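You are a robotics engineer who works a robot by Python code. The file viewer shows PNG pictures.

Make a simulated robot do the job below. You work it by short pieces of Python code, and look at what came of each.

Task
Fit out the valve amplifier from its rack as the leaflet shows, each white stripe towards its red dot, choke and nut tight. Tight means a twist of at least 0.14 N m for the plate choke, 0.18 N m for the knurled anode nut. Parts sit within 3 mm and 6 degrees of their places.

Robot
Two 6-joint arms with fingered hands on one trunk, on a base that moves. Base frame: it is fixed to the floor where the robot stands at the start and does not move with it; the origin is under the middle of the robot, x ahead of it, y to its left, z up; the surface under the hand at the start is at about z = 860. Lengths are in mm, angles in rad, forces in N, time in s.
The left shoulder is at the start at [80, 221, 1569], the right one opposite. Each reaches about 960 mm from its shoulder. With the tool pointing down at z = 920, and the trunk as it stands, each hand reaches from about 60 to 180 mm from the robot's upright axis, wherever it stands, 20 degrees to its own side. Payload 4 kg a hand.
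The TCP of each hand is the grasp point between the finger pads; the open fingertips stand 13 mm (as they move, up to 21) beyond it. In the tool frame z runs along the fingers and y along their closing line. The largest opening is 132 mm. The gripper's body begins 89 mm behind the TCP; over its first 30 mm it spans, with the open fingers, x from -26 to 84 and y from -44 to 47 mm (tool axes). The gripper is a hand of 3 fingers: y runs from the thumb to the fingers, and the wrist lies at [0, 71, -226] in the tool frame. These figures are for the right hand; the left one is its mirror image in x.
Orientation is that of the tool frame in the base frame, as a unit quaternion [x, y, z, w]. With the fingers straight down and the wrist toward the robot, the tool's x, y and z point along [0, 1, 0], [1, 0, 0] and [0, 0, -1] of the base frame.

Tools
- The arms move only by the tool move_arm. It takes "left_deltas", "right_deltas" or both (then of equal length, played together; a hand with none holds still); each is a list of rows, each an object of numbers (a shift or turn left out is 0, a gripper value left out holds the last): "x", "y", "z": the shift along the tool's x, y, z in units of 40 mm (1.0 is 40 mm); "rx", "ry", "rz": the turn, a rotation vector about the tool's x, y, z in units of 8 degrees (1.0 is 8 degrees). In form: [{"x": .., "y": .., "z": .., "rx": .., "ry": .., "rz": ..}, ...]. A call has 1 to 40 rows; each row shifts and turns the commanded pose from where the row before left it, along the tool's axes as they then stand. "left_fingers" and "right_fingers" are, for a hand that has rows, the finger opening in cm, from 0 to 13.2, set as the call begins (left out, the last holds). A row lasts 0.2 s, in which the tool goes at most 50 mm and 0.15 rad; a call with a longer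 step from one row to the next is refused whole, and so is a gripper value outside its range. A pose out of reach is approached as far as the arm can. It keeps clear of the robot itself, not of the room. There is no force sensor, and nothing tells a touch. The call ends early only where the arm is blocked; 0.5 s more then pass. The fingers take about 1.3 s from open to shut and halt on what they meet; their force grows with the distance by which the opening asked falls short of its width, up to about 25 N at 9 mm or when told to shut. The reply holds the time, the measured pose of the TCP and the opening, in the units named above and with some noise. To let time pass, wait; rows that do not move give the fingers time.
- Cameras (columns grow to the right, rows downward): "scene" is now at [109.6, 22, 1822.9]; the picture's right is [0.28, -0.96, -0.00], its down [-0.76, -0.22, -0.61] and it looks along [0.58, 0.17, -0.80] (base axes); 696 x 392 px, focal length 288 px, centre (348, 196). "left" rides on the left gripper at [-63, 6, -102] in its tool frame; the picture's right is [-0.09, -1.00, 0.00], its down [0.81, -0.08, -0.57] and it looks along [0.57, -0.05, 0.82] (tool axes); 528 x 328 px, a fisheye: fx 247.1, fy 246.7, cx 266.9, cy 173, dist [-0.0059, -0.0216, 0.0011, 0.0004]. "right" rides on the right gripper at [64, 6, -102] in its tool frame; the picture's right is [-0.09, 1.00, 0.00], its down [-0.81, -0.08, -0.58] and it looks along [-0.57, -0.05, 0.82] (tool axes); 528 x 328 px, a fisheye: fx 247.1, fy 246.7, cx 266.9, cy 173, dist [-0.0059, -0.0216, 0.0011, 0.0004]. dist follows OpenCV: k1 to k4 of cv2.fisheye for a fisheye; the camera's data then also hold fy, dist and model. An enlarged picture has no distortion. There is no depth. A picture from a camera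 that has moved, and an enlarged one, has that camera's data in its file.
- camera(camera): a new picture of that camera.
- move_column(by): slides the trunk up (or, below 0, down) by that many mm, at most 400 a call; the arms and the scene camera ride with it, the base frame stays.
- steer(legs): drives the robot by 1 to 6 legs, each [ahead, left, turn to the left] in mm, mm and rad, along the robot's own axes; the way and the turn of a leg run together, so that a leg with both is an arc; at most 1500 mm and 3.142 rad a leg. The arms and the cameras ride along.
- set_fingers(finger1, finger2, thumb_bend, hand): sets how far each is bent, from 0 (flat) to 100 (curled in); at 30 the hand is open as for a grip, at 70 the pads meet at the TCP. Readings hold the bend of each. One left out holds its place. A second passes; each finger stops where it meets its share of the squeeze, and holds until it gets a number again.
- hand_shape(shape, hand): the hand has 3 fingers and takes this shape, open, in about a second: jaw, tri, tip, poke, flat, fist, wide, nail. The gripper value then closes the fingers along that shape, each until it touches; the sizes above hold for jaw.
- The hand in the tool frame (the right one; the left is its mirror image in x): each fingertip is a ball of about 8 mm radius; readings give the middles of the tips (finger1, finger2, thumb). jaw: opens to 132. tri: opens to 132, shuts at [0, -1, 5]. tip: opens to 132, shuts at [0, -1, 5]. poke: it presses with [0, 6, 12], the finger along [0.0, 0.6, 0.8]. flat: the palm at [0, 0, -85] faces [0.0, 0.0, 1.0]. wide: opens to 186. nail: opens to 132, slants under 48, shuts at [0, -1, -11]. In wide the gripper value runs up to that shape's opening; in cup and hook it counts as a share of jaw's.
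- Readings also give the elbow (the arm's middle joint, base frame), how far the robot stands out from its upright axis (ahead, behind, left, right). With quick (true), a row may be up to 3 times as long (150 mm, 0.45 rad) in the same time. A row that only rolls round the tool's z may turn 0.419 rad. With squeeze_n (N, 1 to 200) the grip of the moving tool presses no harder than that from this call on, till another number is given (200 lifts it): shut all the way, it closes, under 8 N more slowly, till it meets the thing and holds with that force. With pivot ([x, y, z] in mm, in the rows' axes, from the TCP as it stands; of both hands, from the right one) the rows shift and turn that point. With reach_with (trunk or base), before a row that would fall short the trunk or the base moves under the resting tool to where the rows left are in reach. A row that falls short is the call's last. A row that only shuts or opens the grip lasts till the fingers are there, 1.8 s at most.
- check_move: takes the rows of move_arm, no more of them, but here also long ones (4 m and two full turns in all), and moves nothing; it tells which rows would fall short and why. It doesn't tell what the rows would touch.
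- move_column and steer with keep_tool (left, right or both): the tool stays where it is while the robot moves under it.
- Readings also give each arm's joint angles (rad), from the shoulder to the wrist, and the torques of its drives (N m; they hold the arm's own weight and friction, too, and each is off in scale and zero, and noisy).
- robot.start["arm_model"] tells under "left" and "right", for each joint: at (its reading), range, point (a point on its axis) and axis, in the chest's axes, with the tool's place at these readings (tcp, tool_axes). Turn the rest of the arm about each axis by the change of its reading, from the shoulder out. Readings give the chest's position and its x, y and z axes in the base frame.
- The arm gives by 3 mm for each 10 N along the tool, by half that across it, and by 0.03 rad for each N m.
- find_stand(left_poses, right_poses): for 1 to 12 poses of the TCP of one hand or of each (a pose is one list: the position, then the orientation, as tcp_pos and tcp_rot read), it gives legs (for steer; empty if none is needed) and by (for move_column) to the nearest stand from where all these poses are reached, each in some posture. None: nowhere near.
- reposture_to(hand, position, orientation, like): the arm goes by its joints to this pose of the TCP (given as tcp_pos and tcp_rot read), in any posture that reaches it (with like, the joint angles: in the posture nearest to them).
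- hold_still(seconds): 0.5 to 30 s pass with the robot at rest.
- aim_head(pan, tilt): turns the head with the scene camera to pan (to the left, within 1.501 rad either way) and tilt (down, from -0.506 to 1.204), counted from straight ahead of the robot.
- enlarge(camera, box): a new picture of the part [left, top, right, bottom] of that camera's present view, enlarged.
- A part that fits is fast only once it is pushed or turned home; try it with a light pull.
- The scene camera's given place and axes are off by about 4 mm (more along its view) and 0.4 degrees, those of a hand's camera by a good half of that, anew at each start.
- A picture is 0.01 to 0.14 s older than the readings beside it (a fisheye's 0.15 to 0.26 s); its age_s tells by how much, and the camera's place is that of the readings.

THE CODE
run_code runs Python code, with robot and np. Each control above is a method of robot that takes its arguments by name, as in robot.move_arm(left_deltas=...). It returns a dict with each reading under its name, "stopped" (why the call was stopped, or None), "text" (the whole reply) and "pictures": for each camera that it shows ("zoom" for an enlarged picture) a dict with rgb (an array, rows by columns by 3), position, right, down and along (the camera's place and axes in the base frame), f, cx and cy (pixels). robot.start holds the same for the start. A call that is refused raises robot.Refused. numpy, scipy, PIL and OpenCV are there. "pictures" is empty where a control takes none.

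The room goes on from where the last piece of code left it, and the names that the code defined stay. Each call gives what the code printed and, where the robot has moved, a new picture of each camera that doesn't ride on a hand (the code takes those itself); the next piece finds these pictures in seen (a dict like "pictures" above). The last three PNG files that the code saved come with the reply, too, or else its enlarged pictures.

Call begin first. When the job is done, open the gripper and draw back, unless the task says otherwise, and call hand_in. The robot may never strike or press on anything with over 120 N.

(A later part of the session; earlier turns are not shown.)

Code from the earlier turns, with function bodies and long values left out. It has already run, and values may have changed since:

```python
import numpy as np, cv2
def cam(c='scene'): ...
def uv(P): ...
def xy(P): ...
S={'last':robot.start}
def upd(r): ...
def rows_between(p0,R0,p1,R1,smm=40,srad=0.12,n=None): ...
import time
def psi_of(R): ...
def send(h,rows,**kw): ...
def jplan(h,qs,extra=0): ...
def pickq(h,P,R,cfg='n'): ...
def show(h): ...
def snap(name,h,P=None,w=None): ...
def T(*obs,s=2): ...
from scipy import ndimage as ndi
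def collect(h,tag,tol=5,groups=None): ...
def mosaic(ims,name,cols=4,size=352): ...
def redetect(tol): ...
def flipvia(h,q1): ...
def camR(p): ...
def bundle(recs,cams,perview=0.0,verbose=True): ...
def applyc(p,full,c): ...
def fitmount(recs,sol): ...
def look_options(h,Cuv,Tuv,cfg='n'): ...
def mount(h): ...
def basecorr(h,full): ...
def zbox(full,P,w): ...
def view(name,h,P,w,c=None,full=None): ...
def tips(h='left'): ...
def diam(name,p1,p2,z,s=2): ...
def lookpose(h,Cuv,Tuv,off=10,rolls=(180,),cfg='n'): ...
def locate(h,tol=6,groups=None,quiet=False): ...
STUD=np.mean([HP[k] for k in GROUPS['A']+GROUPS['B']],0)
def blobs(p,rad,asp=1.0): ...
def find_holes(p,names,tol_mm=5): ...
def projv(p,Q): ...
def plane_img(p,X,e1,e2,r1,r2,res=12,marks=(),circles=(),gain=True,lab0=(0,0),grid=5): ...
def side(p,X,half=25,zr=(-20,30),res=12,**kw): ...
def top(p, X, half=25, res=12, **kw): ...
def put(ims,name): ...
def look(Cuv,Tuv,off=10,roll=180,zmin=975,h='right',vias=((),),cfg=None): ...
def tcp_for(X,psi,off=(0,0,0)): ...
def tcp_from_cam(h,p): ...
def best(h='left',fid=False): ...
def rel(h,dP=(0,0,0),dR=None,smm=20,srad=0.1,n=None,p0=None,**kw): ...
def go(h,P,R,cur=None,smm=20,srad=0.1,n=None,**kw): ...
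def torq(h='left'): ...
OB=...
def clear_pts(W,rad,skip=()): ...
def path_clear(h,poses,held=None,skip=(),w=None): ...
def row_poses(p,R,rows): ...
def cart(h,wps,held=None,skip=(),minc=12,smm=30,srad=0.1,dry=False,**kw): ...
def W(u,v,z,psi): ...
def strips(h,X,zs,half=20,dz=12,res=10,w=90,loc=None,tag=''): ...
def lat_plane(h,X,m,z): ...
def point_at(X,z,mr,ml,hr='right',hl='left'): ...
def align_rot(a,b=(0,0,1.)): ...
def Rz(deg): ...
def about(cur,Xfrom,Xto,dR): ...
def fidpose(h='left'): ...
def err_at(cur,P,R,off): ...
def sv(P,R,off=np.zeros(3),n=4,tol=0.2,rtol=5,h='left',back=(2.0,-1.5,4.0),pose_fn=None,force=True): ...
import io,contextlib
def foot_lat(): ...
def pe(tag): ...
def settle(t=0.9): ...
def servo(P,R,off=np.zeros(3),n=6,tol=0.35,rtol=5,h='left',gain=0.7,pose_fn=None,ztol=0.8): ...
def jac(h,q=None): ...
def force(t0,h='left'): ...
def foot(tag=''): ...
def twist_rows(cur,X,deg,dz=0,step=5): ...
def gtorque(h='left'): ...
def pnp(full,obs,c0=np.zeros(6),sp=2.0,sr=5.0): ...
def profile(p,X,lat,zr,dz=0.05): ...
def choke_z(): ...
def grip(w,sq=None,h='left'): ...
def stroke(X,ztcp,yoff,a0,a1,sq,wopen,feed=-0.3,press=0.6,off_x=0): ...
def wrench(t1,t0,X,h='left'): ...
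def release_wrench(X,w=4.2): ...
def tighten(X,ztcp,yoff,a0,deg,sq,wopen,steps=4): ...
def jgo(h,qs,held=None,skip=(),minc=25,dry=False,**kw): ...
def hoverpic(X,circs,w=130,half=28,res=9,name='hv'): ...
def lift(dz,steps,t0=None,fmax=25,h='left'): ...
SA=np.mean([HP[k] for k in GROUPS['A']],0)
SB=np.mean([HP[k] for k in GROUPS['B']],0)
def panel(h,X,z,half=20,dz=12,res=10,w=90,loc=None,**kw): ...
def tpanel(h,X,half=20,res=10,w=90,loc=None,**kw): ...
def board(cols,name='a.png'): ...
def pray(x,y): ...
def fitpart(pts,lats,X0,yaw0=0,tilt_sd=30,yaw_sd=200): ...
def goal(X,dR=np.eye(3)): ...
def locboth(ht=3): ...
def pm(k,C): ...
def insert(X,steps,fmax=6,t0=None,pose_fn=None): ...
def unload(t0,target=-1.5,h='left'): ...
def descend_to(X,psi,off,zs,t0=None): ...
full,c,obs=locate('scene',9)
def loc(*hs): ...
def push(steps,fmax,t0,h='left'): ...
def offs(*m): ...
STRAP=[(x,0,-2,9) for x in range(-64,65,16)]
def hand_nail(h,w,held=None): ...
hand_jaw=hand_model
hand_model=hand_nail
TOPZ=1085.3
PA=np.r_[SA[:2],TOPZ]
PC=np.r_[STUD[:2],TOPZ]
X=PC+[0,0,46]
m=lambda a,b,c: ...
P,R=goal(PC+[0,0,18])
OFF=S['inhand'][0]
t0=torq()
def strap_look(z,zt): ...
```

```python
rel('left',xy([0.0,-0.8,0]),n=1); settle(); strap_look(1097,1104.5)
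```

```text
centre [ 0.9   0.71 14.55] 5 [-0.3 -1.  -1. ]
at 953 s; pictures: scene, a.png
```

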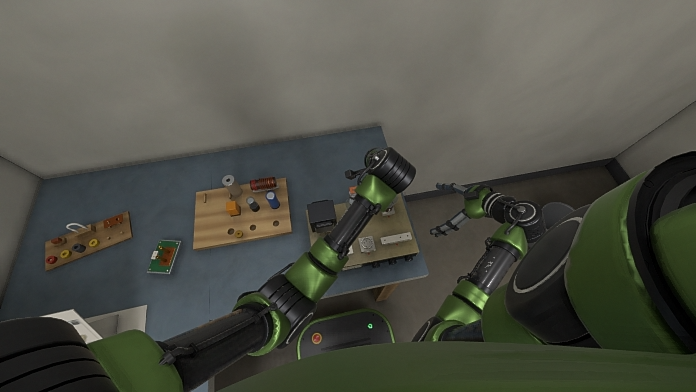

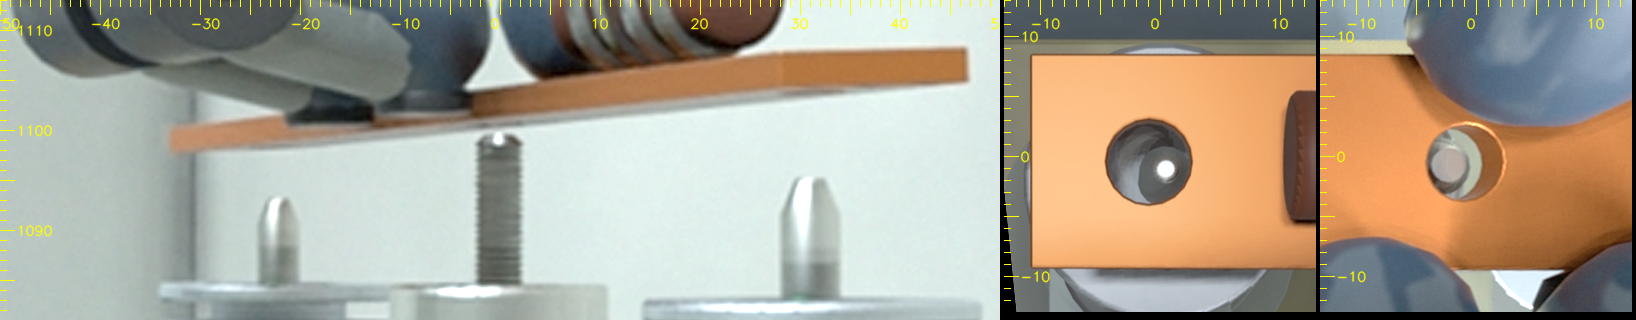

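```python
rel('left',xy([-0.7,-0.3,0]),n=1); settle(0.7); cur=fidpose(); print(uv(cur[0]+cur[1]@OFF-PC))
for d in (1.2,1.2,1.2,1.2):
    rel('left',(0,0,-d),n=1); settle(0.7); cur=fidpose(); F=force(t0); print(uv(cur[0]+cur[1]@OFF-PC),np.round(F,1))
    if F[2]<-2.2: break
strap_look(1095,1099.5)
```

```text
[ 0.08  0.21 15.65]
[ 0.27  0.38 14.03] [ 0.7 -0.2  0.3]
[-0.62 -0.01 12.78] [ 0.2 -0.8 -0.3]
[-0.56 -0.35 11.2 ] [ 0.2 -1.1 -0.6]
[-0.68 -0.61 10.76] [-0.1 -1.7 -0.5]
centre [-0.67 -0.61 10.76] 5 [-0.1 -1.7 -0.5]
at 959 s; pictures: scene, a.png
```

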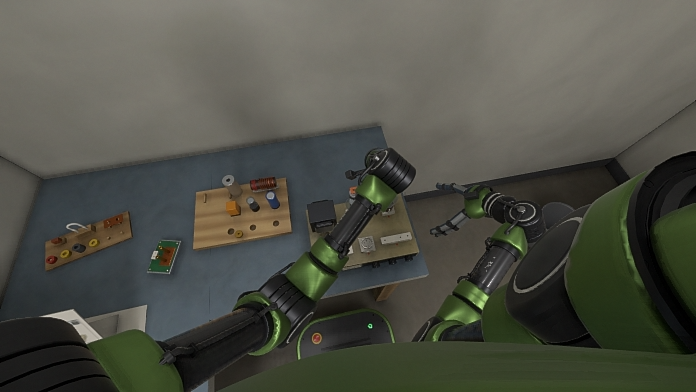

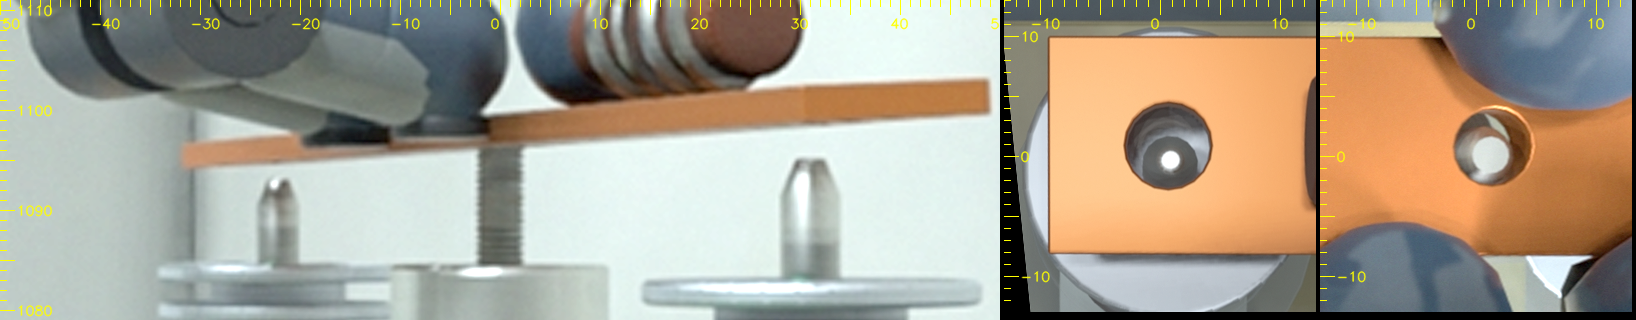

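```python
rel('left',xy([0.4,0.5,-0.8]),n=1); settle(0.7)
for d in (1.5,)*10:
    rel('left',(0,0,-d),n=2); settle(0.7); cur=fidpose(); F=force(t0); e=uv(cur[0]+cur[1]@OFF-PC); print(e,np.round(F,1))
    if F[2]<-2.0 or e[2]<-1.5: break
strap_look(1090,1088)
```

```text
[-0.47  0.65  7.85] [-0.1 -1.1 -0.5]
[-0.31  0.38  7.06] [ 0.4 -0.2  0.4]
[-0.07  0.73  4.81] [ 0.3 -0.4 -0.8]
[-0.07  0.46  3.59] [-0.1  0.4 -0.4]
[0.53 1.37 2.6 ] [ 0.4  0.2 -0.4]
[0.54 0.84 1.33] [ 0.  -0.6 -1.4]
[ 0.01  0.89 -0.2 ] [ 0.4  0.8 -0.5]
[ 0.43  1.13 -1.52] [ 0.4  0.5 -2.7]
centre [ 0.43  1.12 -1.46] 5 [ 0.4  0.5 -2.7]
at 972 s; pictures: scene, a.png
```

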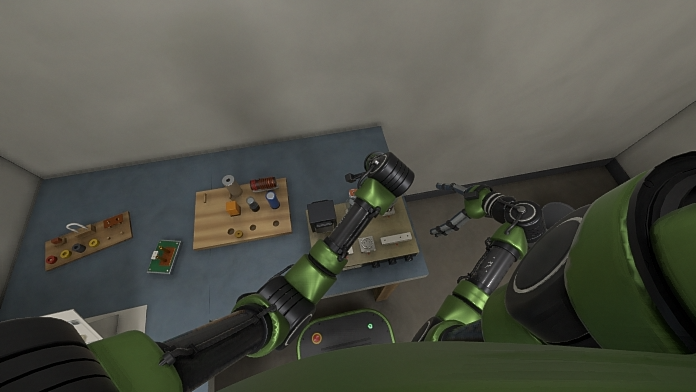

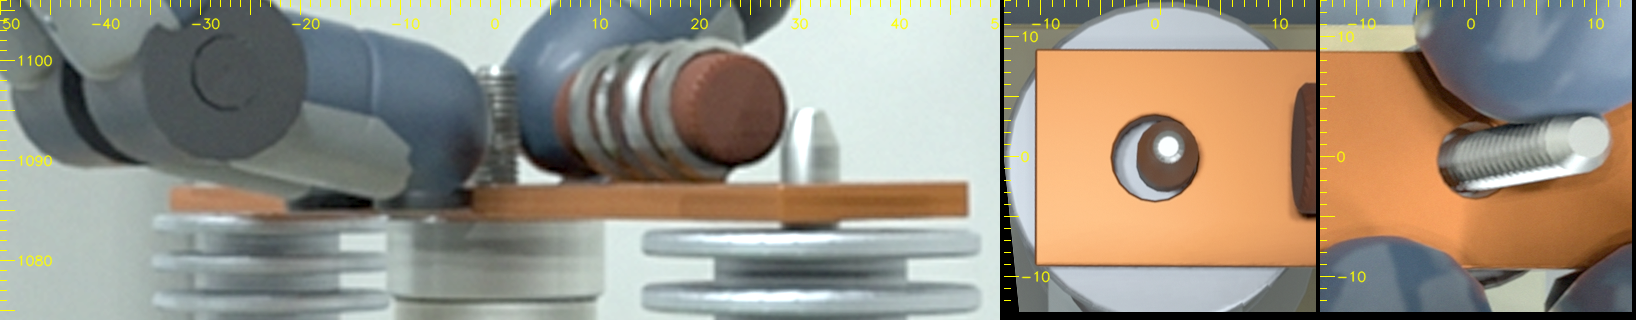

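```python
rel('left',(0,0,0.8),n=1); grip(3.2); settle(0.6); rel('left',(0,0,50),smm=6); settle(0.6)
loc('right'); board([[panel('right',STUD,1088,50,18,10,w=130)]],'b.png')
OB['strap']=('b',422,565,66,87,1101)
upd(robot.hand_shape(shape='jaw',hand='left')); hand_model=hand_jaw; grip(4.2,14)
o=[a for a in lookpose('left',(950,260,990),(944,56,900),off=0,rolls=(165,180)) if a[3][5]<0]; print([(uv(a[1]),a[3]) for a in o])
jgo('left',[[-0.3,0.0,0,2.15,-0.5,-1.6,-1.8],[-0.1,-0.4,0,2.2,-0.5,-1.4,-1.1],o[0][3]],minc=15); grip(10); settle()
NUT=xy([944.5,56.6,897]); full=cam('left'); S['loc_left']=(full,basecorr('left',full),{})
board([[panel('left',NUT,893,25,20,12,w=100)]])
```

```text
[(array([947.14, 152.88, 934.36]), array([ 0.18, -0.44,  0.  ,  1.85, -0.56, -0.93, -1.28])), (array([949.11, 152.69, 934.67]), array([ 0.03, -0.46,  0.  ,  1.82, -0.88, -0.93, -1.13]))]
jgo rows 21 clear (9.729025341703164, 'strap', 1)
Traceback (most recent call last):
  File "code109", line 7, in <module>
    jgo('left',[[-0.3,0.0,0,2.15,-0.5,-1.6,-1.8],[-0.1,-0.4,0,2.2,-0.5,-1.4,-1.1],o[0][3]],minc=15); grip(10); settle()
    ~~~^^^^^^^^^^^^^^^^^^^^^^^^^^^^^^^^^^^^^^^^^^^^^^^^^^^^^^^^^^^^^^^^^^^^^^^^^^^^^^^^^^^^^^^^^^^^
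  File "code62", line 11, in jgo
    if cl[0]<minc: raise RuntimeError('too near')
                   ^^^^^^^^^^^^^^^^^^^^^^^^^^^^^^
RuntimeError: too near
at 980 s; pictures: scene, b.png
```

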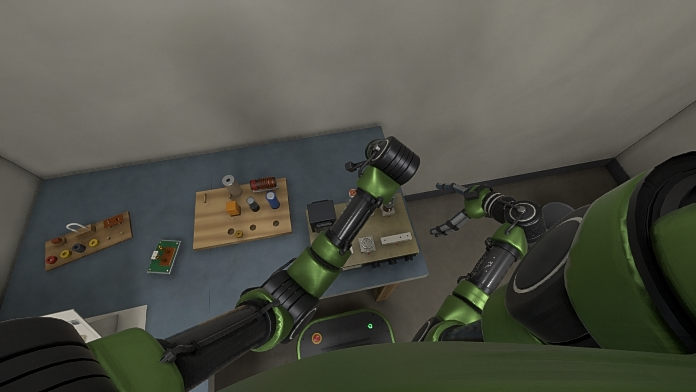

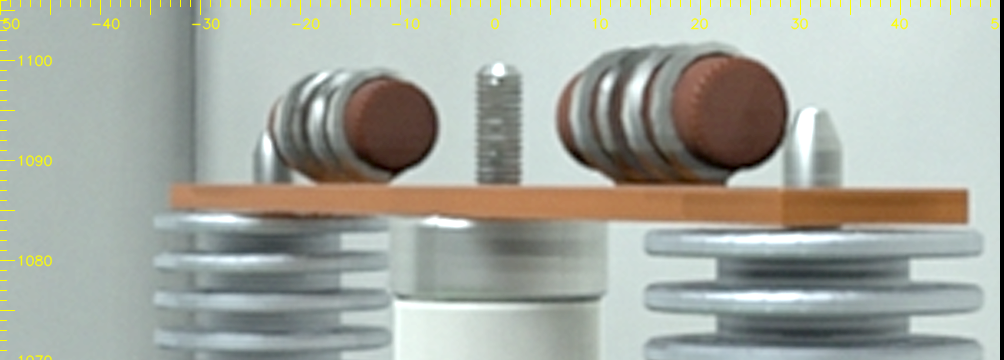

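```python
cart('left',[W(500,76,1175,90)],minc=5)
jgo('left',[[-0.3,0.05,0,2.2,-0.5,-1.6,-1.8],[-0.1,-0.4,0,2.2,-0.5,-1.4,-1.1],o[0][3]],minc=15); grip(10); settle()
NUT=xy([944.5,56.6,897]); full=cam('left'); S['loc_left']=(full,basecorr('left',full),{})
board([[panel('left',NUT,893,25,20,12,w=100)]])
```

```text
rows 2 clear (37.507176376768335, 'strap', 0) margin 0.41 q [-0.85  0.42  0.    1.7  -0.51 -1.6  -2.44]
jgo rows 20 clear (49.345471511583696, 'bench', 19)
at 988 s; pictures: scene, a.png
```

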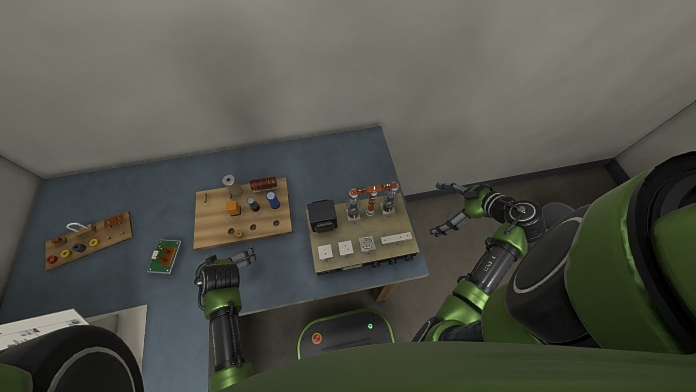

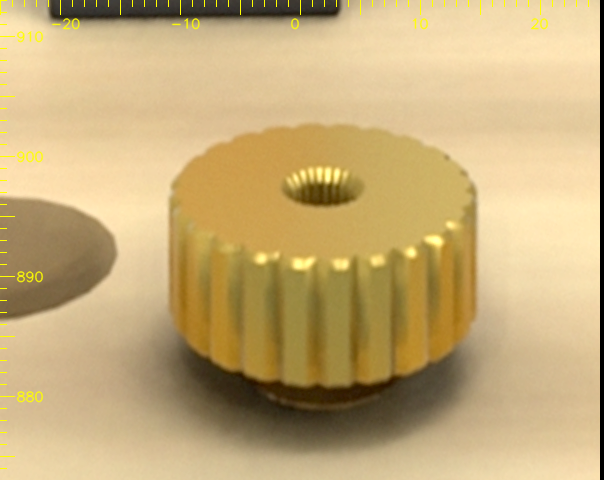

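```python
board([[panel('left',xy([956.5,-34.5,0]),920,30,50,5,w=130)],[panel('left',xy([885.8,-34.5,0]),920,25,50,5,w=130)],[panel('left',xy([815.8,-34,0]),920,25,50,5,w=130)],[panel('left',xy([949.7,-113.4,0]),930,30,50,5,w=130)],[panel('left',xy([842,-113,0]),920,60,50,5,w=130)]],'b.png')
NUT=xy([942.8,56.6,897.5]); grip(4.0)
P,R=tcp_for([NUT[0],NUT[1],1000],125,(0,1.8,0)); q=pickq('left',P,R); print(q)
jgo('left',[[0.05,-0.35,0,2.05,-0.5,-1.2,-1.6],q],minc=15)
cart('left',[tcp_for([NUT[0],NUT[1],935],125,(0,1.8,0))],minc=3,smm=15); settle()
i1=hoverpic(NUT,[(897.5,12.8)],150,25,9); put([i1],'a.png')
```

```text
[ 0.07 -0.05  0.    1.77 -0.37 -1.13 -2.55]
jgo rows 11 clear (56.43164075893411, 'relay', 10)
rows 5 clear (21.41507355113297, 'nut', 4) margin 0.46 q [ 0.07 -0.05  0.    1.59 -0.42 -0.95 -2.46]
at 995 s; pictures: scene, b.png, a.png
```

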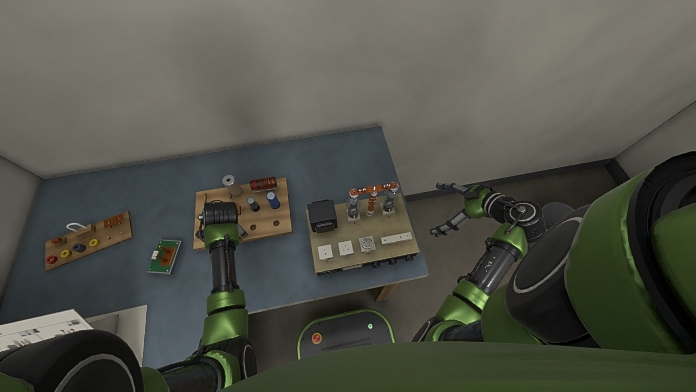

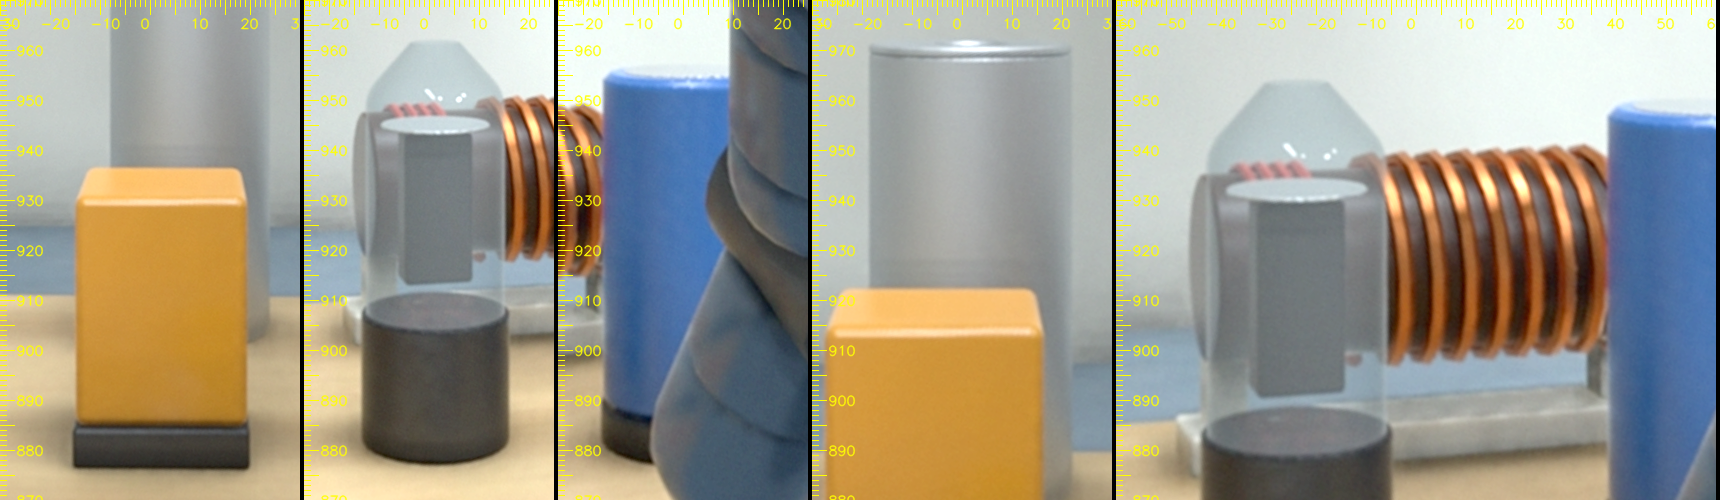

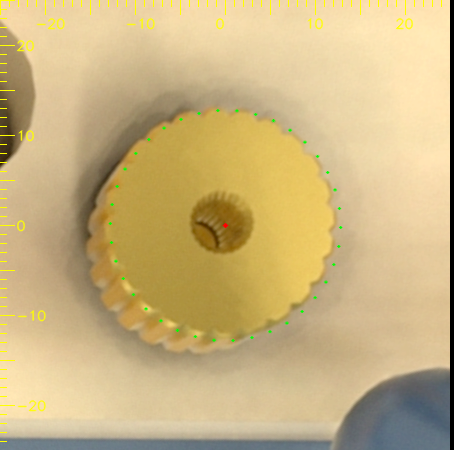

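```python
NUT=xy([943.15,56.25,897.5])
cur=descend_to(NUT,125,(0,1.8,0),[915,905]); t0=torq()
P,R=tcp_for([NUT[0],NUT[1],899.2],125,(0,1.8,0)); go('left',P,R,cur,smm=2); settle(); print(force(t0),uv(best()[0]))
i1=hoverpic(NUT,[(897.5,12.8)],200,32,7)
grip(0,12); settle(); print(tips(),force(t0))
lift(0,[4,20],t0); del OB['nut']
cur=best(); X=cur[0]+cur[1]@[0,1.8,1.7]; i2=hoverpic(X,[(X[2],12.8)],200,32,7); put([i1,i2],'a.png')
```

```text
at [943.26  55.14 915.48] part in tool [-0.54  0.97 -0.  ] [-0.1   8.58  0.51  6.56 -0.2   0.36 -0.12]
at [944.72  53.3  905.22] part in tool [-0.4   3.32  0.01] [-0.01  8.4   0.1   6.07 -0.22  0.35 -0.06]
[ 0.6  -0.07 -0.23] [944.    54.48 899.48]
[[-11.2  16.7   5.3]
 [ 11.9  16.3   5.5]
 [ -0.4 -16.    2.7]] [-0.04 -0.03  1.11]
lift 4 F [-0.7 -0.2  0.6] z 902.9 [ 16.7  16.3 -16. ]
lift 20 F [-0.4  0.5  1.8] z 923.5 [ 16.7  16.3 -16.4]
at 1007 s; pictures: scene, a.png
```

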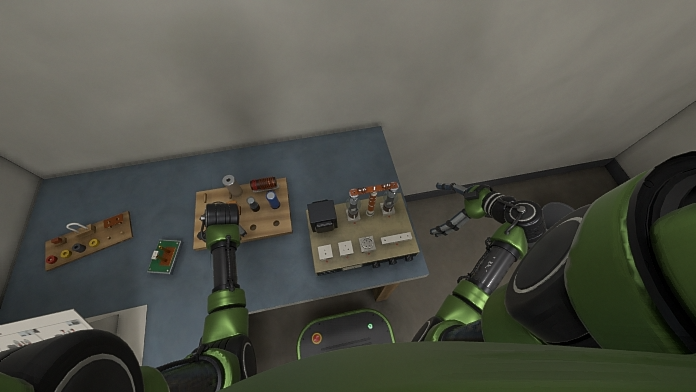

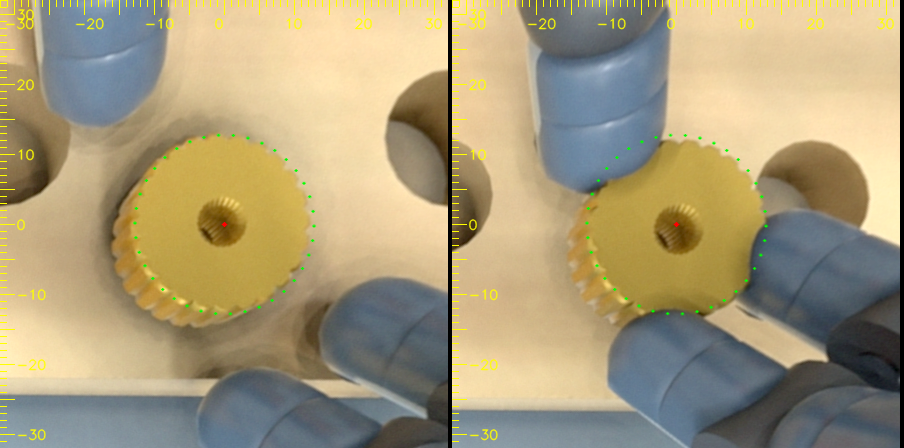

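```python
NUTM=[(0,1.8,6,13)]
cart('left',[W(943,56,1020,125),W(900,40,1140,125),W(700,40,1150,112),tcp_for([STUD[0],STUD[1],1145],102,(0,1.8,0))],NUTM,minc=15,smm=25)
cart('left',[tcp_for([STUD[0],STUD[1],1126],102,(0,1.8,0))],NUTM,minc=0,smm=6); settle(); show('left')
loc('right','left'); print(S['n_right'],S['n_left'])
board([[panel('right',STUD,1110,22,22,12)],[tpanel('left',np.r_[STUD[:2],1124],22,12,w=150,marks=[np.r_[STUD[:2],1100.5]])]])
```

```text
rows 28 clear (24.193483885568682, 'strap', 27) margin 0.36 q [-0.88  0.43  0.    1.58 -0.61 -1.62 -2.21]
rows 4 clear (5.256474826093012, 'strap', 3) margin 0.39 q [-0.88  0.41  0.    1.55 -0.61 -1.58 -2.18]
left uv [ 494.69   75.81 1128.3 ] psi 102.06 z [-0.12  0.11] w 17.1 q [-0.89  0.41  0.    1.57 -0.61 -1.6  -2.18]
10 7
at 1016 s; pictures: scene, a.png
```

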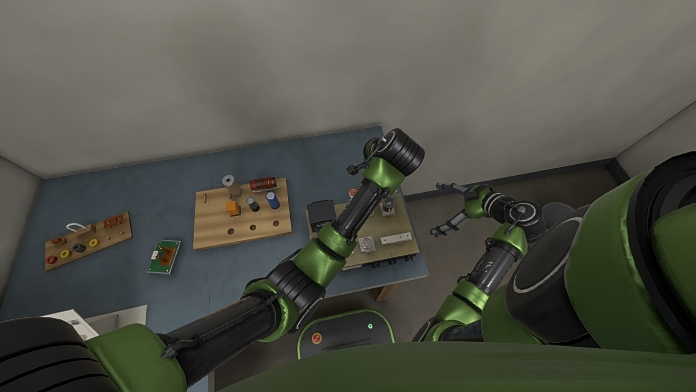

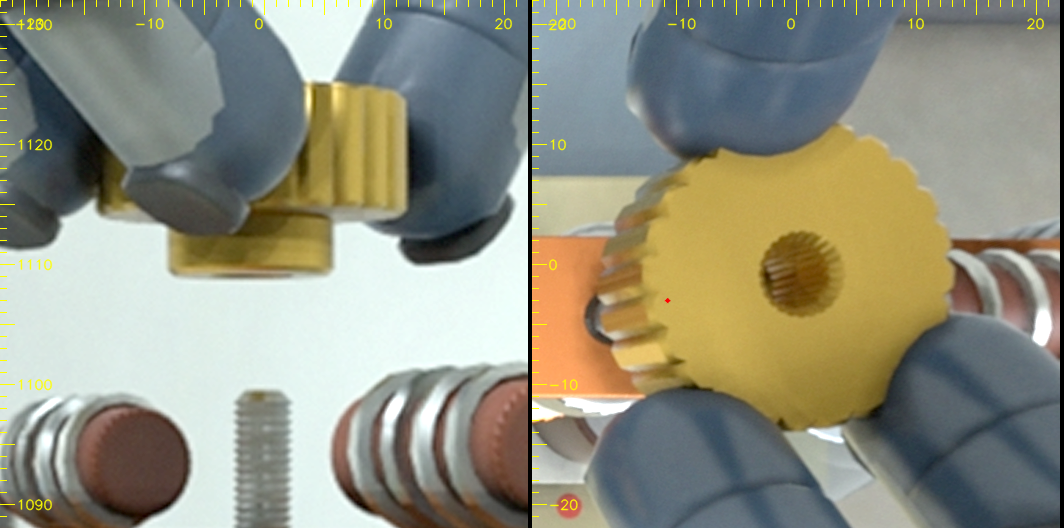

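```python
cur=tcp_from_cam('left',S['pos_left']); B=np.r_[STUD[:2],1110.2]+xy([0.3,0.9,0]); OFF=cur[1].T@(B-cur[0]); print(OFF)
TS=np.r_[STUD[:2],1100.5]
P,R=about(cur,B,TS+[0,0,2],align_rot(-cur[1][:,2]))
cur=servo(P,R,OFF,tol=0.35,gain=0.6,n=8)
loc('right','left'); print(S['n_right'],S['n_left'])
board([[panel('right',STUD,1104,20,16,12)],[tpanel('left',np.r_[STUD[:2],1117.5],16,12,w=150)]])
```

```text
[-0.31  1.89 17.02]
  servo 4 n 8 err [ 0.33 -0.1  -0.04] rot [ 0.3  -2.51 -0.12]
10 8
at 1022 s; pictures: scene, a.png
```

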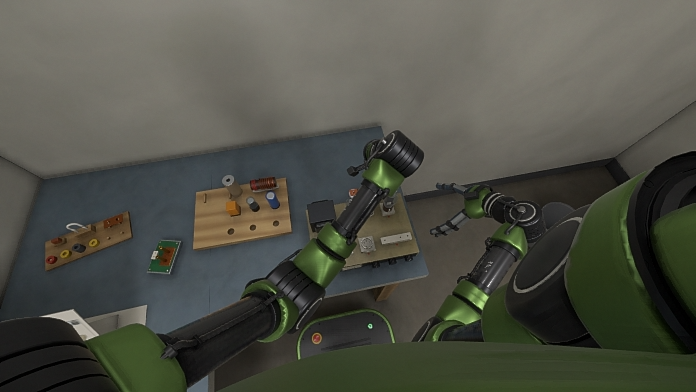

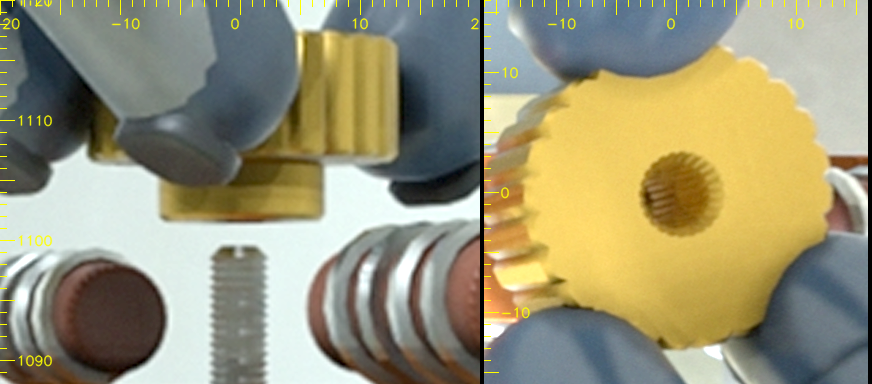

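```python
e,F=insert(TS,[1.5,1.5,1.5,1.5,1.2,1.2,1.2,1.2,1.2,1.2],3)
loc('right','left')
board([[panel('right',STUD,1100,26,18,12)],[tpanel('left',np.r_[STUD[:2],1100],40,6,w=250)]])
```

```text
down 1.5 tip [-0.42 -0.67  1.06] F [-0.4  0.1 -0. ] n 7
down 1.5 tip [ 0.1   0.4  -0.63] F [ 0.  -0.1  0.8] n 8
down 1.5 tip [-0.75  0.14 -1.71] F [-0.9  0.  -1.1] n 7
down 1.5 tip [-0.68  0.14 -2.64] F [-0.9 -0.  -0.1] n 8
down 1.2 tip [-0.46 -0.01 -4.37] F [-0.4 -0.3 -0.4] n 7
down 1.2 tip [-0.14  0.55 -5.22] F [-0.4 -0.4 -0.9] n 7
down 1.2 tip [-0.22  0.21 -6.38] F [ 0.3 -0.   0.1] n 7
down 1.2 tip [-0.37 -0.5  -7.95] F [-0.3 -0.3 -0.6] n 7
down 1.2 tip [-0.01 -0.31 -8.89] F [-0.1 -1.4  0.4] n 8
down 1.2 tip [-0.11 -0.34 -9.17] F [-0.2 -2.  -3. ] n 7
at 1035 s; pictures: scene, a.png
```

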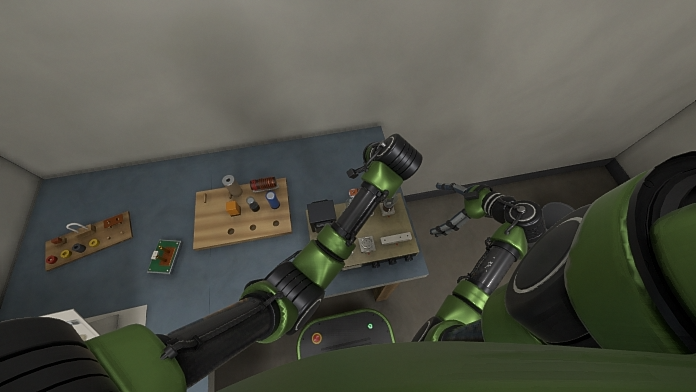

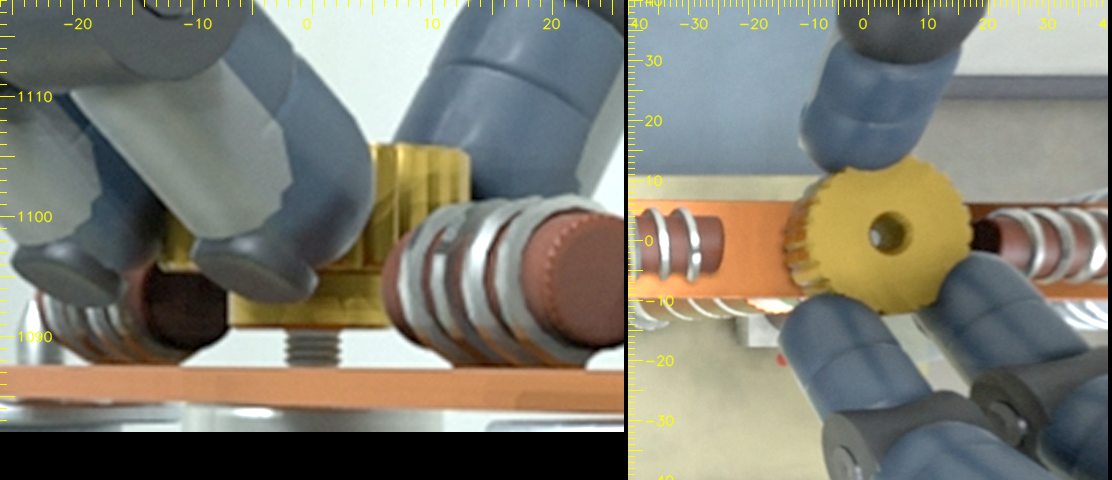

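```python
def nut_gap():
    full,c,obs=S['loc_right']; p=view('ng','right',np.r_[STUD[:2],1090],88,c,full)
    z,g=profile(p,STUD,(3.2,5.2),(1085.5,1094)); d=ndi.gaussian_filter1d(g,2,order=1)
    i=np.argmax(d*(z<1089)); j=np.argmin(d*(z>z[i])); return round(z[j]-z[i],2),round(z[i],2)
print(nut_gap())
cur=fidpose(); send('left',twist_rows(cur,STUD,70-psi_of(cur[1]),-0.1,4)); settle(0.6); print(nut_gap(),np.round(force(S['t0']),1))
def nstroke(ztcp,amp,sq=7,press=0.7,wopen=3.2):
    a0=90+amp; grip(wopen)
    cur=S.get('nc') or fidpose()
    P,R=tcp_for([STUD[0],STUD[1],ztcp],a0,(0,1.9,0))
    rows=twist_rows(cur,STUD,a0-psi_of(cur[1]),0,7); pe_,Re=row_poses(*cur,rows)[-1]
    rows+=rows_between(pe_,Re,P,R,n=1); send('left',rows); settle(0.6)
    with contextlib.redirect_stdout(io.StringIO()): cur=servo(P,R,n=3,tol=0.8,rtol=12,ztol=0.8,gain=0.7)
    e,_=err_at(cur,P,R,np.zeros(3))
    grip(0,sq); tp=tips()[:,1]
    rows=rows_between(cur[0],cur[1],cur[0]-[0,0,press],cur[1],n=1)+twist_rows(cur,STUD,-2*amp,-0.1,6); send('left',rows); settle(0.5)
    c2=fidpose(); S['nc']=c2
    return 'e %s tips %s dpsi %.1f z %.1f'%(np.round(e,1),tp,psi_of(c2[1])-psi_of(cur[1]),c2[0][2])
S['nc']=None
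for k in range(4):
    print(nstroke(1108.8,20),nut_gap())
loc('right','left')
board([[panel('right',STUD,1100,26,18,12)],[tpanel('left',np.r_[STUD[:2],1100],40,6,w=250)]])
```

```text
(np.float64(3.15), np.float64(1087.4))
(np.float64(3.0), np.float64(1087.6)) [-1.1 -1.1 -1.2]
e [ 0.6 -0.1  0.5] tips [ 16.7  15.9 -16.6] dpsi -40.1 z 1107.7 (np.float64(2.95), np.float64(1087.55))
e [-0.6  0.   0.7] tips [ 15.5  16.6 -17.5] dpsi -39.7 z 1107.4 (np.float64(2.8), np.float64(1087.55))
e [-0.2  0.4  0.4] tips [ 16.1  18.  -17.4] dpsi -40.1 z 1108.0 (np.float64(2.75), np.float64(1087.5))
e [-0.1  0.7 -0.3] tips [ 16.7  17.1 -16.8] dpsi -39.8 z 1108.5 (np.float64(2.7), np.float64(1087.5))
at 1071 s; pictures: scene, a.png
```

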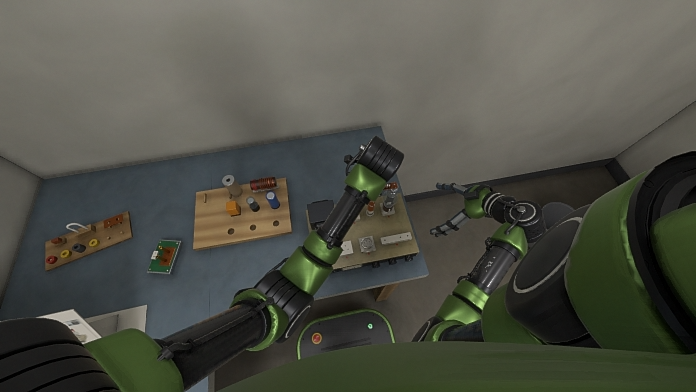

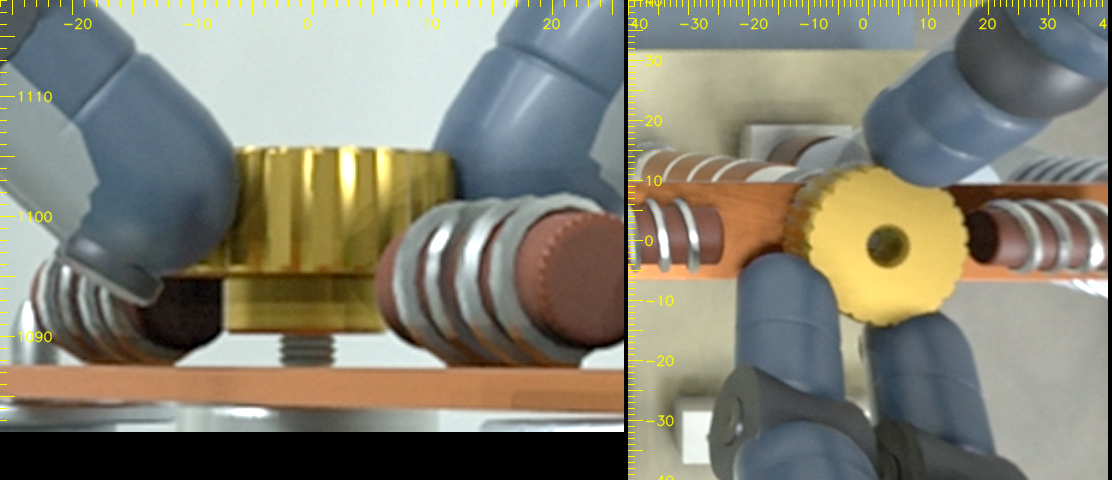

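```python
t_=time.time(); gap=2.7
for k in range(14):
    s=nstroke(1106+gap,20); g=nut_gap()[0]; print(s,g)
    if abs(g-gap)<0.4: gap=g
    else: break
    if S['last'].get('stopped'): break
loc('right','left'); print(time.time()-t_)
board([[panel('right',STUD,1100,26,18,9)],[tpanel('left',np.r_[STUD[:2],1100],36,4.5,w=250)]])
```

```text
e [-0.1 -0.1 -0.5] tips [ 17.3  17.4 -18.4] dpsi -39.6 z 1108.5 2.6
e [ 0.1 -0.6  0.1] tips [ 16.2  16.4 -17.3] dpsi -39.9 z 1108.0 2.5
e [0.4 0.3 0.5] tips [ 18.2  17.4 -16.4] dpsi -39.9 z 1107.4 2.4
e [-0.3  0.5  0.1] tips [ 15.9  17.  -17.4] dpsi -39.9 z 1107.4 2.35
e [ 0.2 -0.3  0.1] tips [ 15.5  16.6 -16.3] dpsi -39.8 z 1107.4 2.35
e [-0.4  0.4 -0.7] tips [ 16.3  17.8 -16.9] dpsi -39.9 z 1108.2 2.15
e [ 0.6  0.2 -0.1] tips [ 15.2  17.  -17.7] dpsi -39.9 z 1107.1 2.05
e [ 0.1  0.3 -0.1] tips [ 16.8  15.8 -18.1] dpsi -40.0 z 1106.9 2.15
e [ 0.4 -0.  -0.2] tips [ 17.5  15.6 -18.4] dpsi -39.7 z 1107.8 1.95
e [-0.6  0.2 -0.4] tips [ 16.1  15.8 -16.7] dpsi -40.0 z 1107.4 1.9
e [ 0.5 -0.  -0.1] tips [ 17.3  17.1 -16.6] dpsi -39.6 z 1107.8 1.9
e [0.1 0.2 0.1] tips [ 16.7  15.5 -17. ] dpsi -39.8 z 1106.2 1.75
e [-0.5  0.1 -0.5] tips [ 16.1  17.3 -18.5] dpsi -39.8 z 1107.1 1.65
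e [0.1 0.8 0.3] tips [ 16.9  15.8 -17.5] dpsi -40.0 z 1107.2 1.6
315.5822739601135
at 1192 s; pictures: scene, a.png
```

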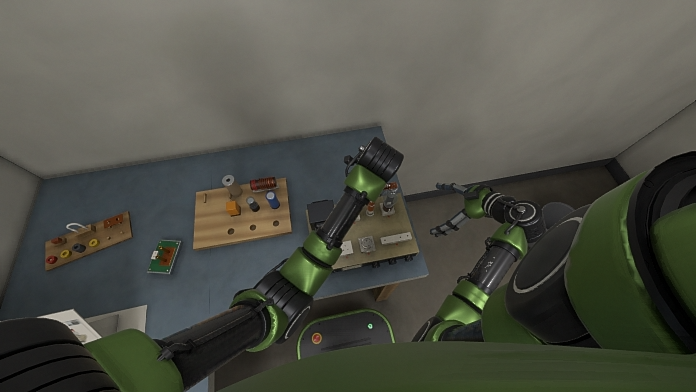

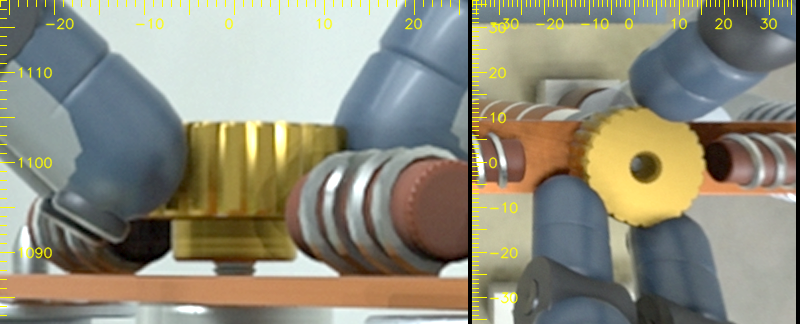

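```python
out=[]
for k in range(15):
    s=nstroke(1106+gap,19.5); g=nut_gap()[0]; out.append(float(g)); gap=max(0,gap-0.078)
    if S['last'].get('stopped') or 'dpsi -3' not in s: print(s); break
print(out,s)
loc('right','left')
board([[panel('right',STUD,1097,20,14,12)],[tpanel('left',np.r_[STUD[:2],1100],36,4.5,w=250)]])
```

```text
[1.55, 1.45, 1.25, 1.2, 1.1, 1.0, 0.9, 0.95, 0.8, 0.65, 0.65, 0.55, 0.5, 0.55, 0.5] e [-0.2  0.5 -0.5] tips [ 15.3  17.2 -16.3] dpsi -38.6 z 1105.6
at 1316 s; pictures: scene, a.png
```

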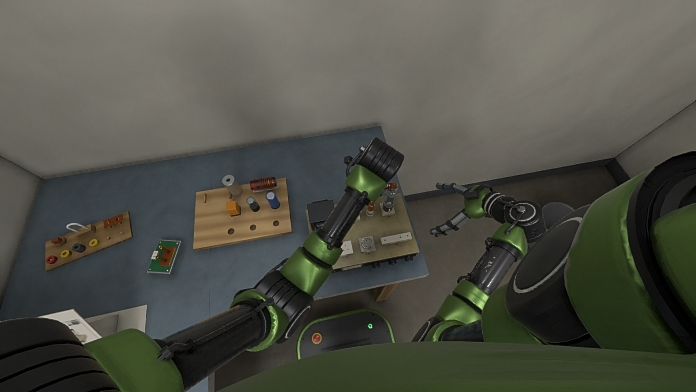

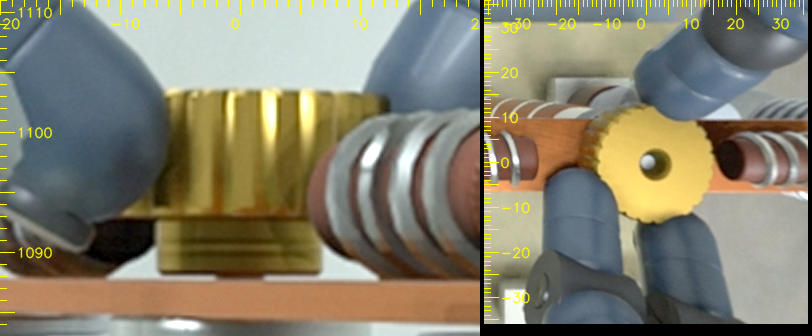

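```python
def knurl():
    full,c,obs=S['loc_right']; p=view('kn','right',np.r_[STUD[:2],1098],88,c,full)
    d=STUD-p['position']; a0=np.arctan2(-d[1],-d[0]); th=np.radians(np.arange(-24,28,0.25)); z=np.arange(1094,1101.5,0.25)
    Q=np.stack([STUD[0]+12.4*np.cos(a0+th)[None]+0*z[:,None],STUD[1]+12.4*np.sin(a0+th)[None]+0*z[:,None],z[:,None]+0*th[None]],-1); m=projv(p,Q).astype(np.float32)
    return cv2.remap(np.asarray(p['rgb']).astype(np.uint8),m[...,0],m[...,1],cv2.INTER_CUBIC)
K=[knurl()]
for k in range(7):
    s=nstroke(1106.0,19.5); K.append(knurl()); print(s,np.round(torq(),2))
    if S['last'].get('stopped'): break
put([cv2.resize(np.concatenate([np.pad(k,((0,3),(0,0),(0,0))) for k in K],0),None,fx=2.5,fy=1.5)],'b.png')
loc('right','left'); board([[panel('right',STUD,1095,20,12,14)]])
```

```text
e [-0.3 -0.  -0.1] tips [ 16.1  17.4 -17.5] dpsi -39.2 z 1105.2 [-1.14 15.63 -0.39  6.86  0.09  0.33  0.03]
e [-0.7 -0.3 -0.5] tips [ 16.3  18.3 -17.2] dpsi -38.8 z 1105.7 [ 0.45 17.69  0.59  6.97 -0.35  0.45 -0.14]
e [ 0.3 -0.4  0.1] tips [ 18.4  15.1 -20.3] dpsi -39.0 z 1105.2 [ 0.76 16.43  0.45  6.78 -0.61  0.61 -0.23]
e [ 0.3 -0.1  0.8] tips [ 16.3  16.1 -16.8] dpsi -39.1 z 1104.7 [ 0.14 16.55  0.34  6.53 -0.33  0.46 -0.19]
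e [ 0.2  0.3 -0.1] tips [ 17.7  16.7 -17.5] dpsi -39.3 z 1105.1 [-0.13 16.9   0.25  6.65 -0.17  0.55 -0.11]
e [-0.7  0.3 -0.6] tips [ 15.9  18.8 -16.9] dpsi -38.9 z 1105.2 [-0.35 16.29  0.33  5.97 -0.04  0.41 -0.04]
e [ 0.4  0.1 -0.5] tips [ 17.9  15.7 -17.2] dpsi -38.8 z 1105.2 [ 2.12 15.27  0.31  6.48 -0.83  0.18 -0.82]
at 1374 s; pictures: scene, b.png, a.png
```

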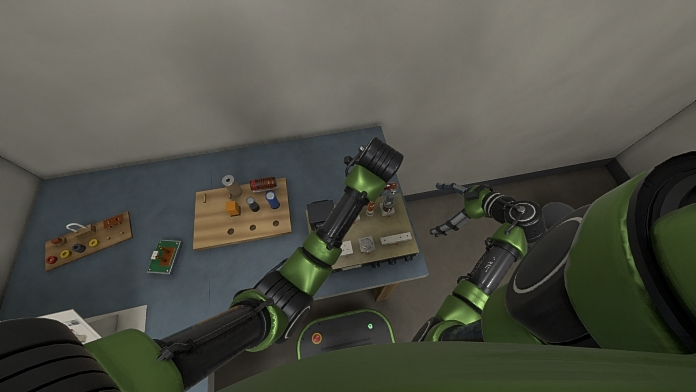

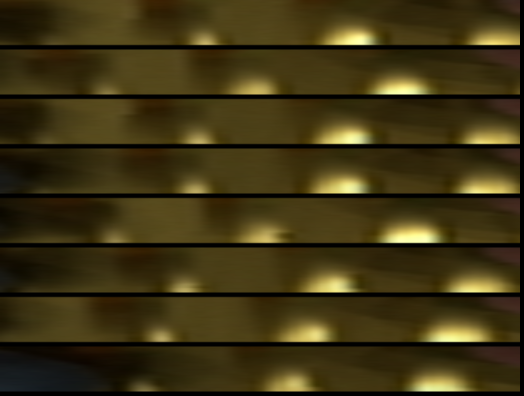

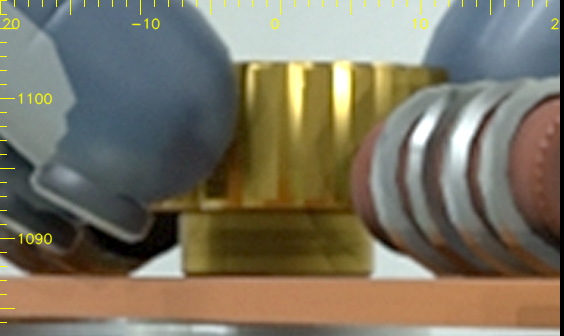

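```python
grip(3.2); settle(0.5); loc('right'); K=[knurl()]
tighten(STUD,1105.0,1.9,104,24,20,3.2,steps=4); K.append(knurl())
put([cv2.resize(np.concatenate([np.pad(k,((0,3),(0,0),(0,0))) for k in K],0),None,fx=2.5,fy=1.5)],'b.png')
```

```text
servo 1 n 7 err [ 0.25 -0.15  0.21] rot [-1.28  1.67  3.24]
gripped dpsi mrad 2.9 (array([-2.1 , -0.35,  0.99]), array([ 0.23, -0.41,  0.05])) [ 15.1  15.8 -16.9]
turn -6.0 lag mrad 6.4 (array([-0.73, -3.22,  2.04]), array([ 0.22, -0.27, -0.08])) [ 15.5  17.5 -17.9] 7
turn -12.0 lag mrad 6.8 (array([-0.99, -3.3 ,  2.  ]), array([ 0.12, -0.28, -0.19])) [ 15.5  16.2 -17.9] 6
turn -18.0 lag mrad 3.8 (array([-3.62, -4.02,  1.77]), array([ 0.48, -0.32, -0.14])) [ 15.5  16.2 -17.9] 5
turn -24.0 lag mrad 8.2 (array([ 1.37, -1.6 ,  2.35]), array([-0.13,  0.53, -0.38])) [ 15.5  16.2 -17.3] 5
released: springback mrad -4.4 shift [-0.35 -0.07  1.34] (array([-1.15, -1.13,  4.08]), array([-0.21, -0.11, -0.03]))
at 1393 s; pictures: scene, b.png
```

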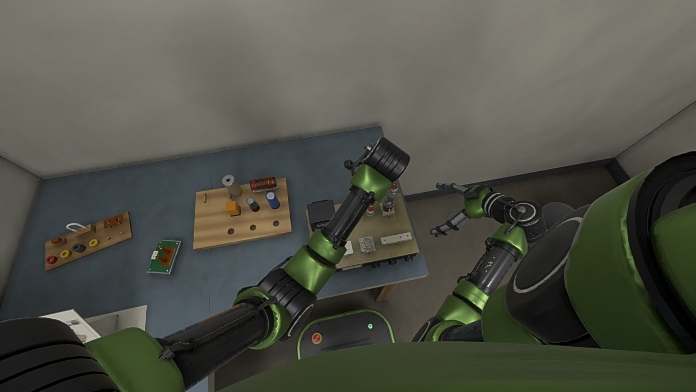

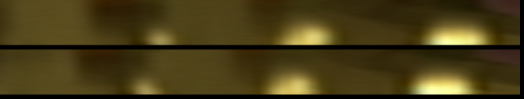

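```python
def tighten2(X,ztcp,yoff,a0,deg,sq,wopen,steps):
    grip(wopen); cur=fidpose(); K=[]
    rows=twist_rows(cur,X,a0-psi_of(cur[1]),0,7); send('left',rows); settle(0.6)
    P,R=tcp_for([X[0],X[1],ztcp],a0,(0,yoff,0)); cur=servo(P,R,n=5,tol=0.5,rtol=8,ztol=0.7); t0=torq(); ps0=psi_of(cur[1]); K.append(knurl())
    grip(0,sq); settle(); c=fidpose()
    for i in range(1,steps+1):
        send('left',twist_rows(c,X,-deg/steps,0,1.5)); settle(); c=fidpose(); K.append(knurl()); F,M=wrench(torq(),t0,X)
        print('turn %.0f lag %.1f'%(-deg*i/steps,np.radians(psi_of(c[1])-ps0+deg*i/steps)*1000),np.round(F,1),np.round(M,2),tips()[:,1],S['nobs'])
    t1=torq(); grip(wopen); settle(); c2=fidpose(); K.append(knurl())
    print('released: springback mrad %.1f'%(np.radians(psi_of(c2[1])-psi_of(c[1]))*1000),'shift',uv(c2[0]-c[0]),wrench(t1,torq(),X))
    return cv2.resize(np.concatenate([np.pad(k,((0,3),(0,0),(0,0))) for k in K],0),None,fx=2.5,fy=1.2)
a=tighten2(STUD,1104.2,1.9,105,35,25,3.2,7); b=tighten2(STUD,1104.2,1.9,105,35,25,3.2,7); put([a,b],'b.png')
```

```text
servo 2 n 6 err [-0.34 -0.29  0.07] rot [-3.74  0.18  5.98]
turn -5 lag 9.5 [-2.6  1.3  2.6] [ 0.03 -0.08 -0.03] [ 15.   14.6 -15.9] 7
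turn -10 lag 11.8 [3.1 3.5 2.3] [-0.61  0.67 -0.43] [ 14.5  14.6 -15.5] 6
turn -15 lag 10.1 [0.4 1.2 2.1] [ 0.04  0.01 -0.24] [ 14.5  14.9 -15.5] 4
turn -20 lag 10.3 [ 1.5 -0.9  4.8] [ 0.41  0.24 -0.4 ] [ 14.5  14.9 -15.5] 5
turn -25 lag 12.2 [3.5 2.5 3. ] [-0.46  0.74 -0.48] [ 14.5  14.9 -15.5] 5
turn -30 lag 11.9 [ 3.5 -0.3  4.5] [-0.36  0.77 -0.62] [ 14.5  14.9 -15.5] 9
turn -35 lag 14.4 [5.3 4.6 5.2] [-0.84  1.17 -0.61] [ 14.5  14.9 -15.5] 6
released: springback mrad -7.4 shift [-0.04  0.01  3.1 ] (array([-0.55,  0.29,  6.2 ]), array([ 0.21, -0.46, -0.23]))
  servo 1 n 8 err [-0.08  0.17  0.53] rot [ 1.83 -0.08  3.37]
turn -5 lag 6.1 [-3.6 -0.4  2. ] [-0.34 -0.14 -0.08] [ 15.4  15.2 -15.6] 8
turn -10 lag 5.2 [-5.1 -1.8  2. ] [-0.21 -0.39  0.16] [ 16.1  15.2 -15.6] 6
turn -15 lag 3.1 [ 1.1 -0.5 -0.1] [-0.65  0.29 -0.17] [ 16.9  14.  -15.6] 5
turn -20 lag 4.9 [ 1.7 -2.2  2.6] [-0.35  0.45 -0.37] [ 17.1  14.  -15.6] 5
turn -25 lag 0.9 [ 2.2 -0.7  2.8] [-0.48  0.59 -0.37] [ 17.1  12.2 -15.6] 5
turn -30 lag 7.8 [ 1.3 -1.3  2.6] [-0.4   0.49 -0.31] [ 17.1  12.2 -15.1] 8
turn -35 lag 13.2 [-0.  -1.2  1.6] [-0.19  0.32 -0.44] [ 17.1  12.2 -15.1] 7
released: springback mrad -8.4 shift [-0.19 -0.59  0.36] (array([-2.78, -4.01,  3.  ]), array([ 0.6 , -0.58, -0.2 ]))
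at 1443 s; pictures: scene, b.png
```

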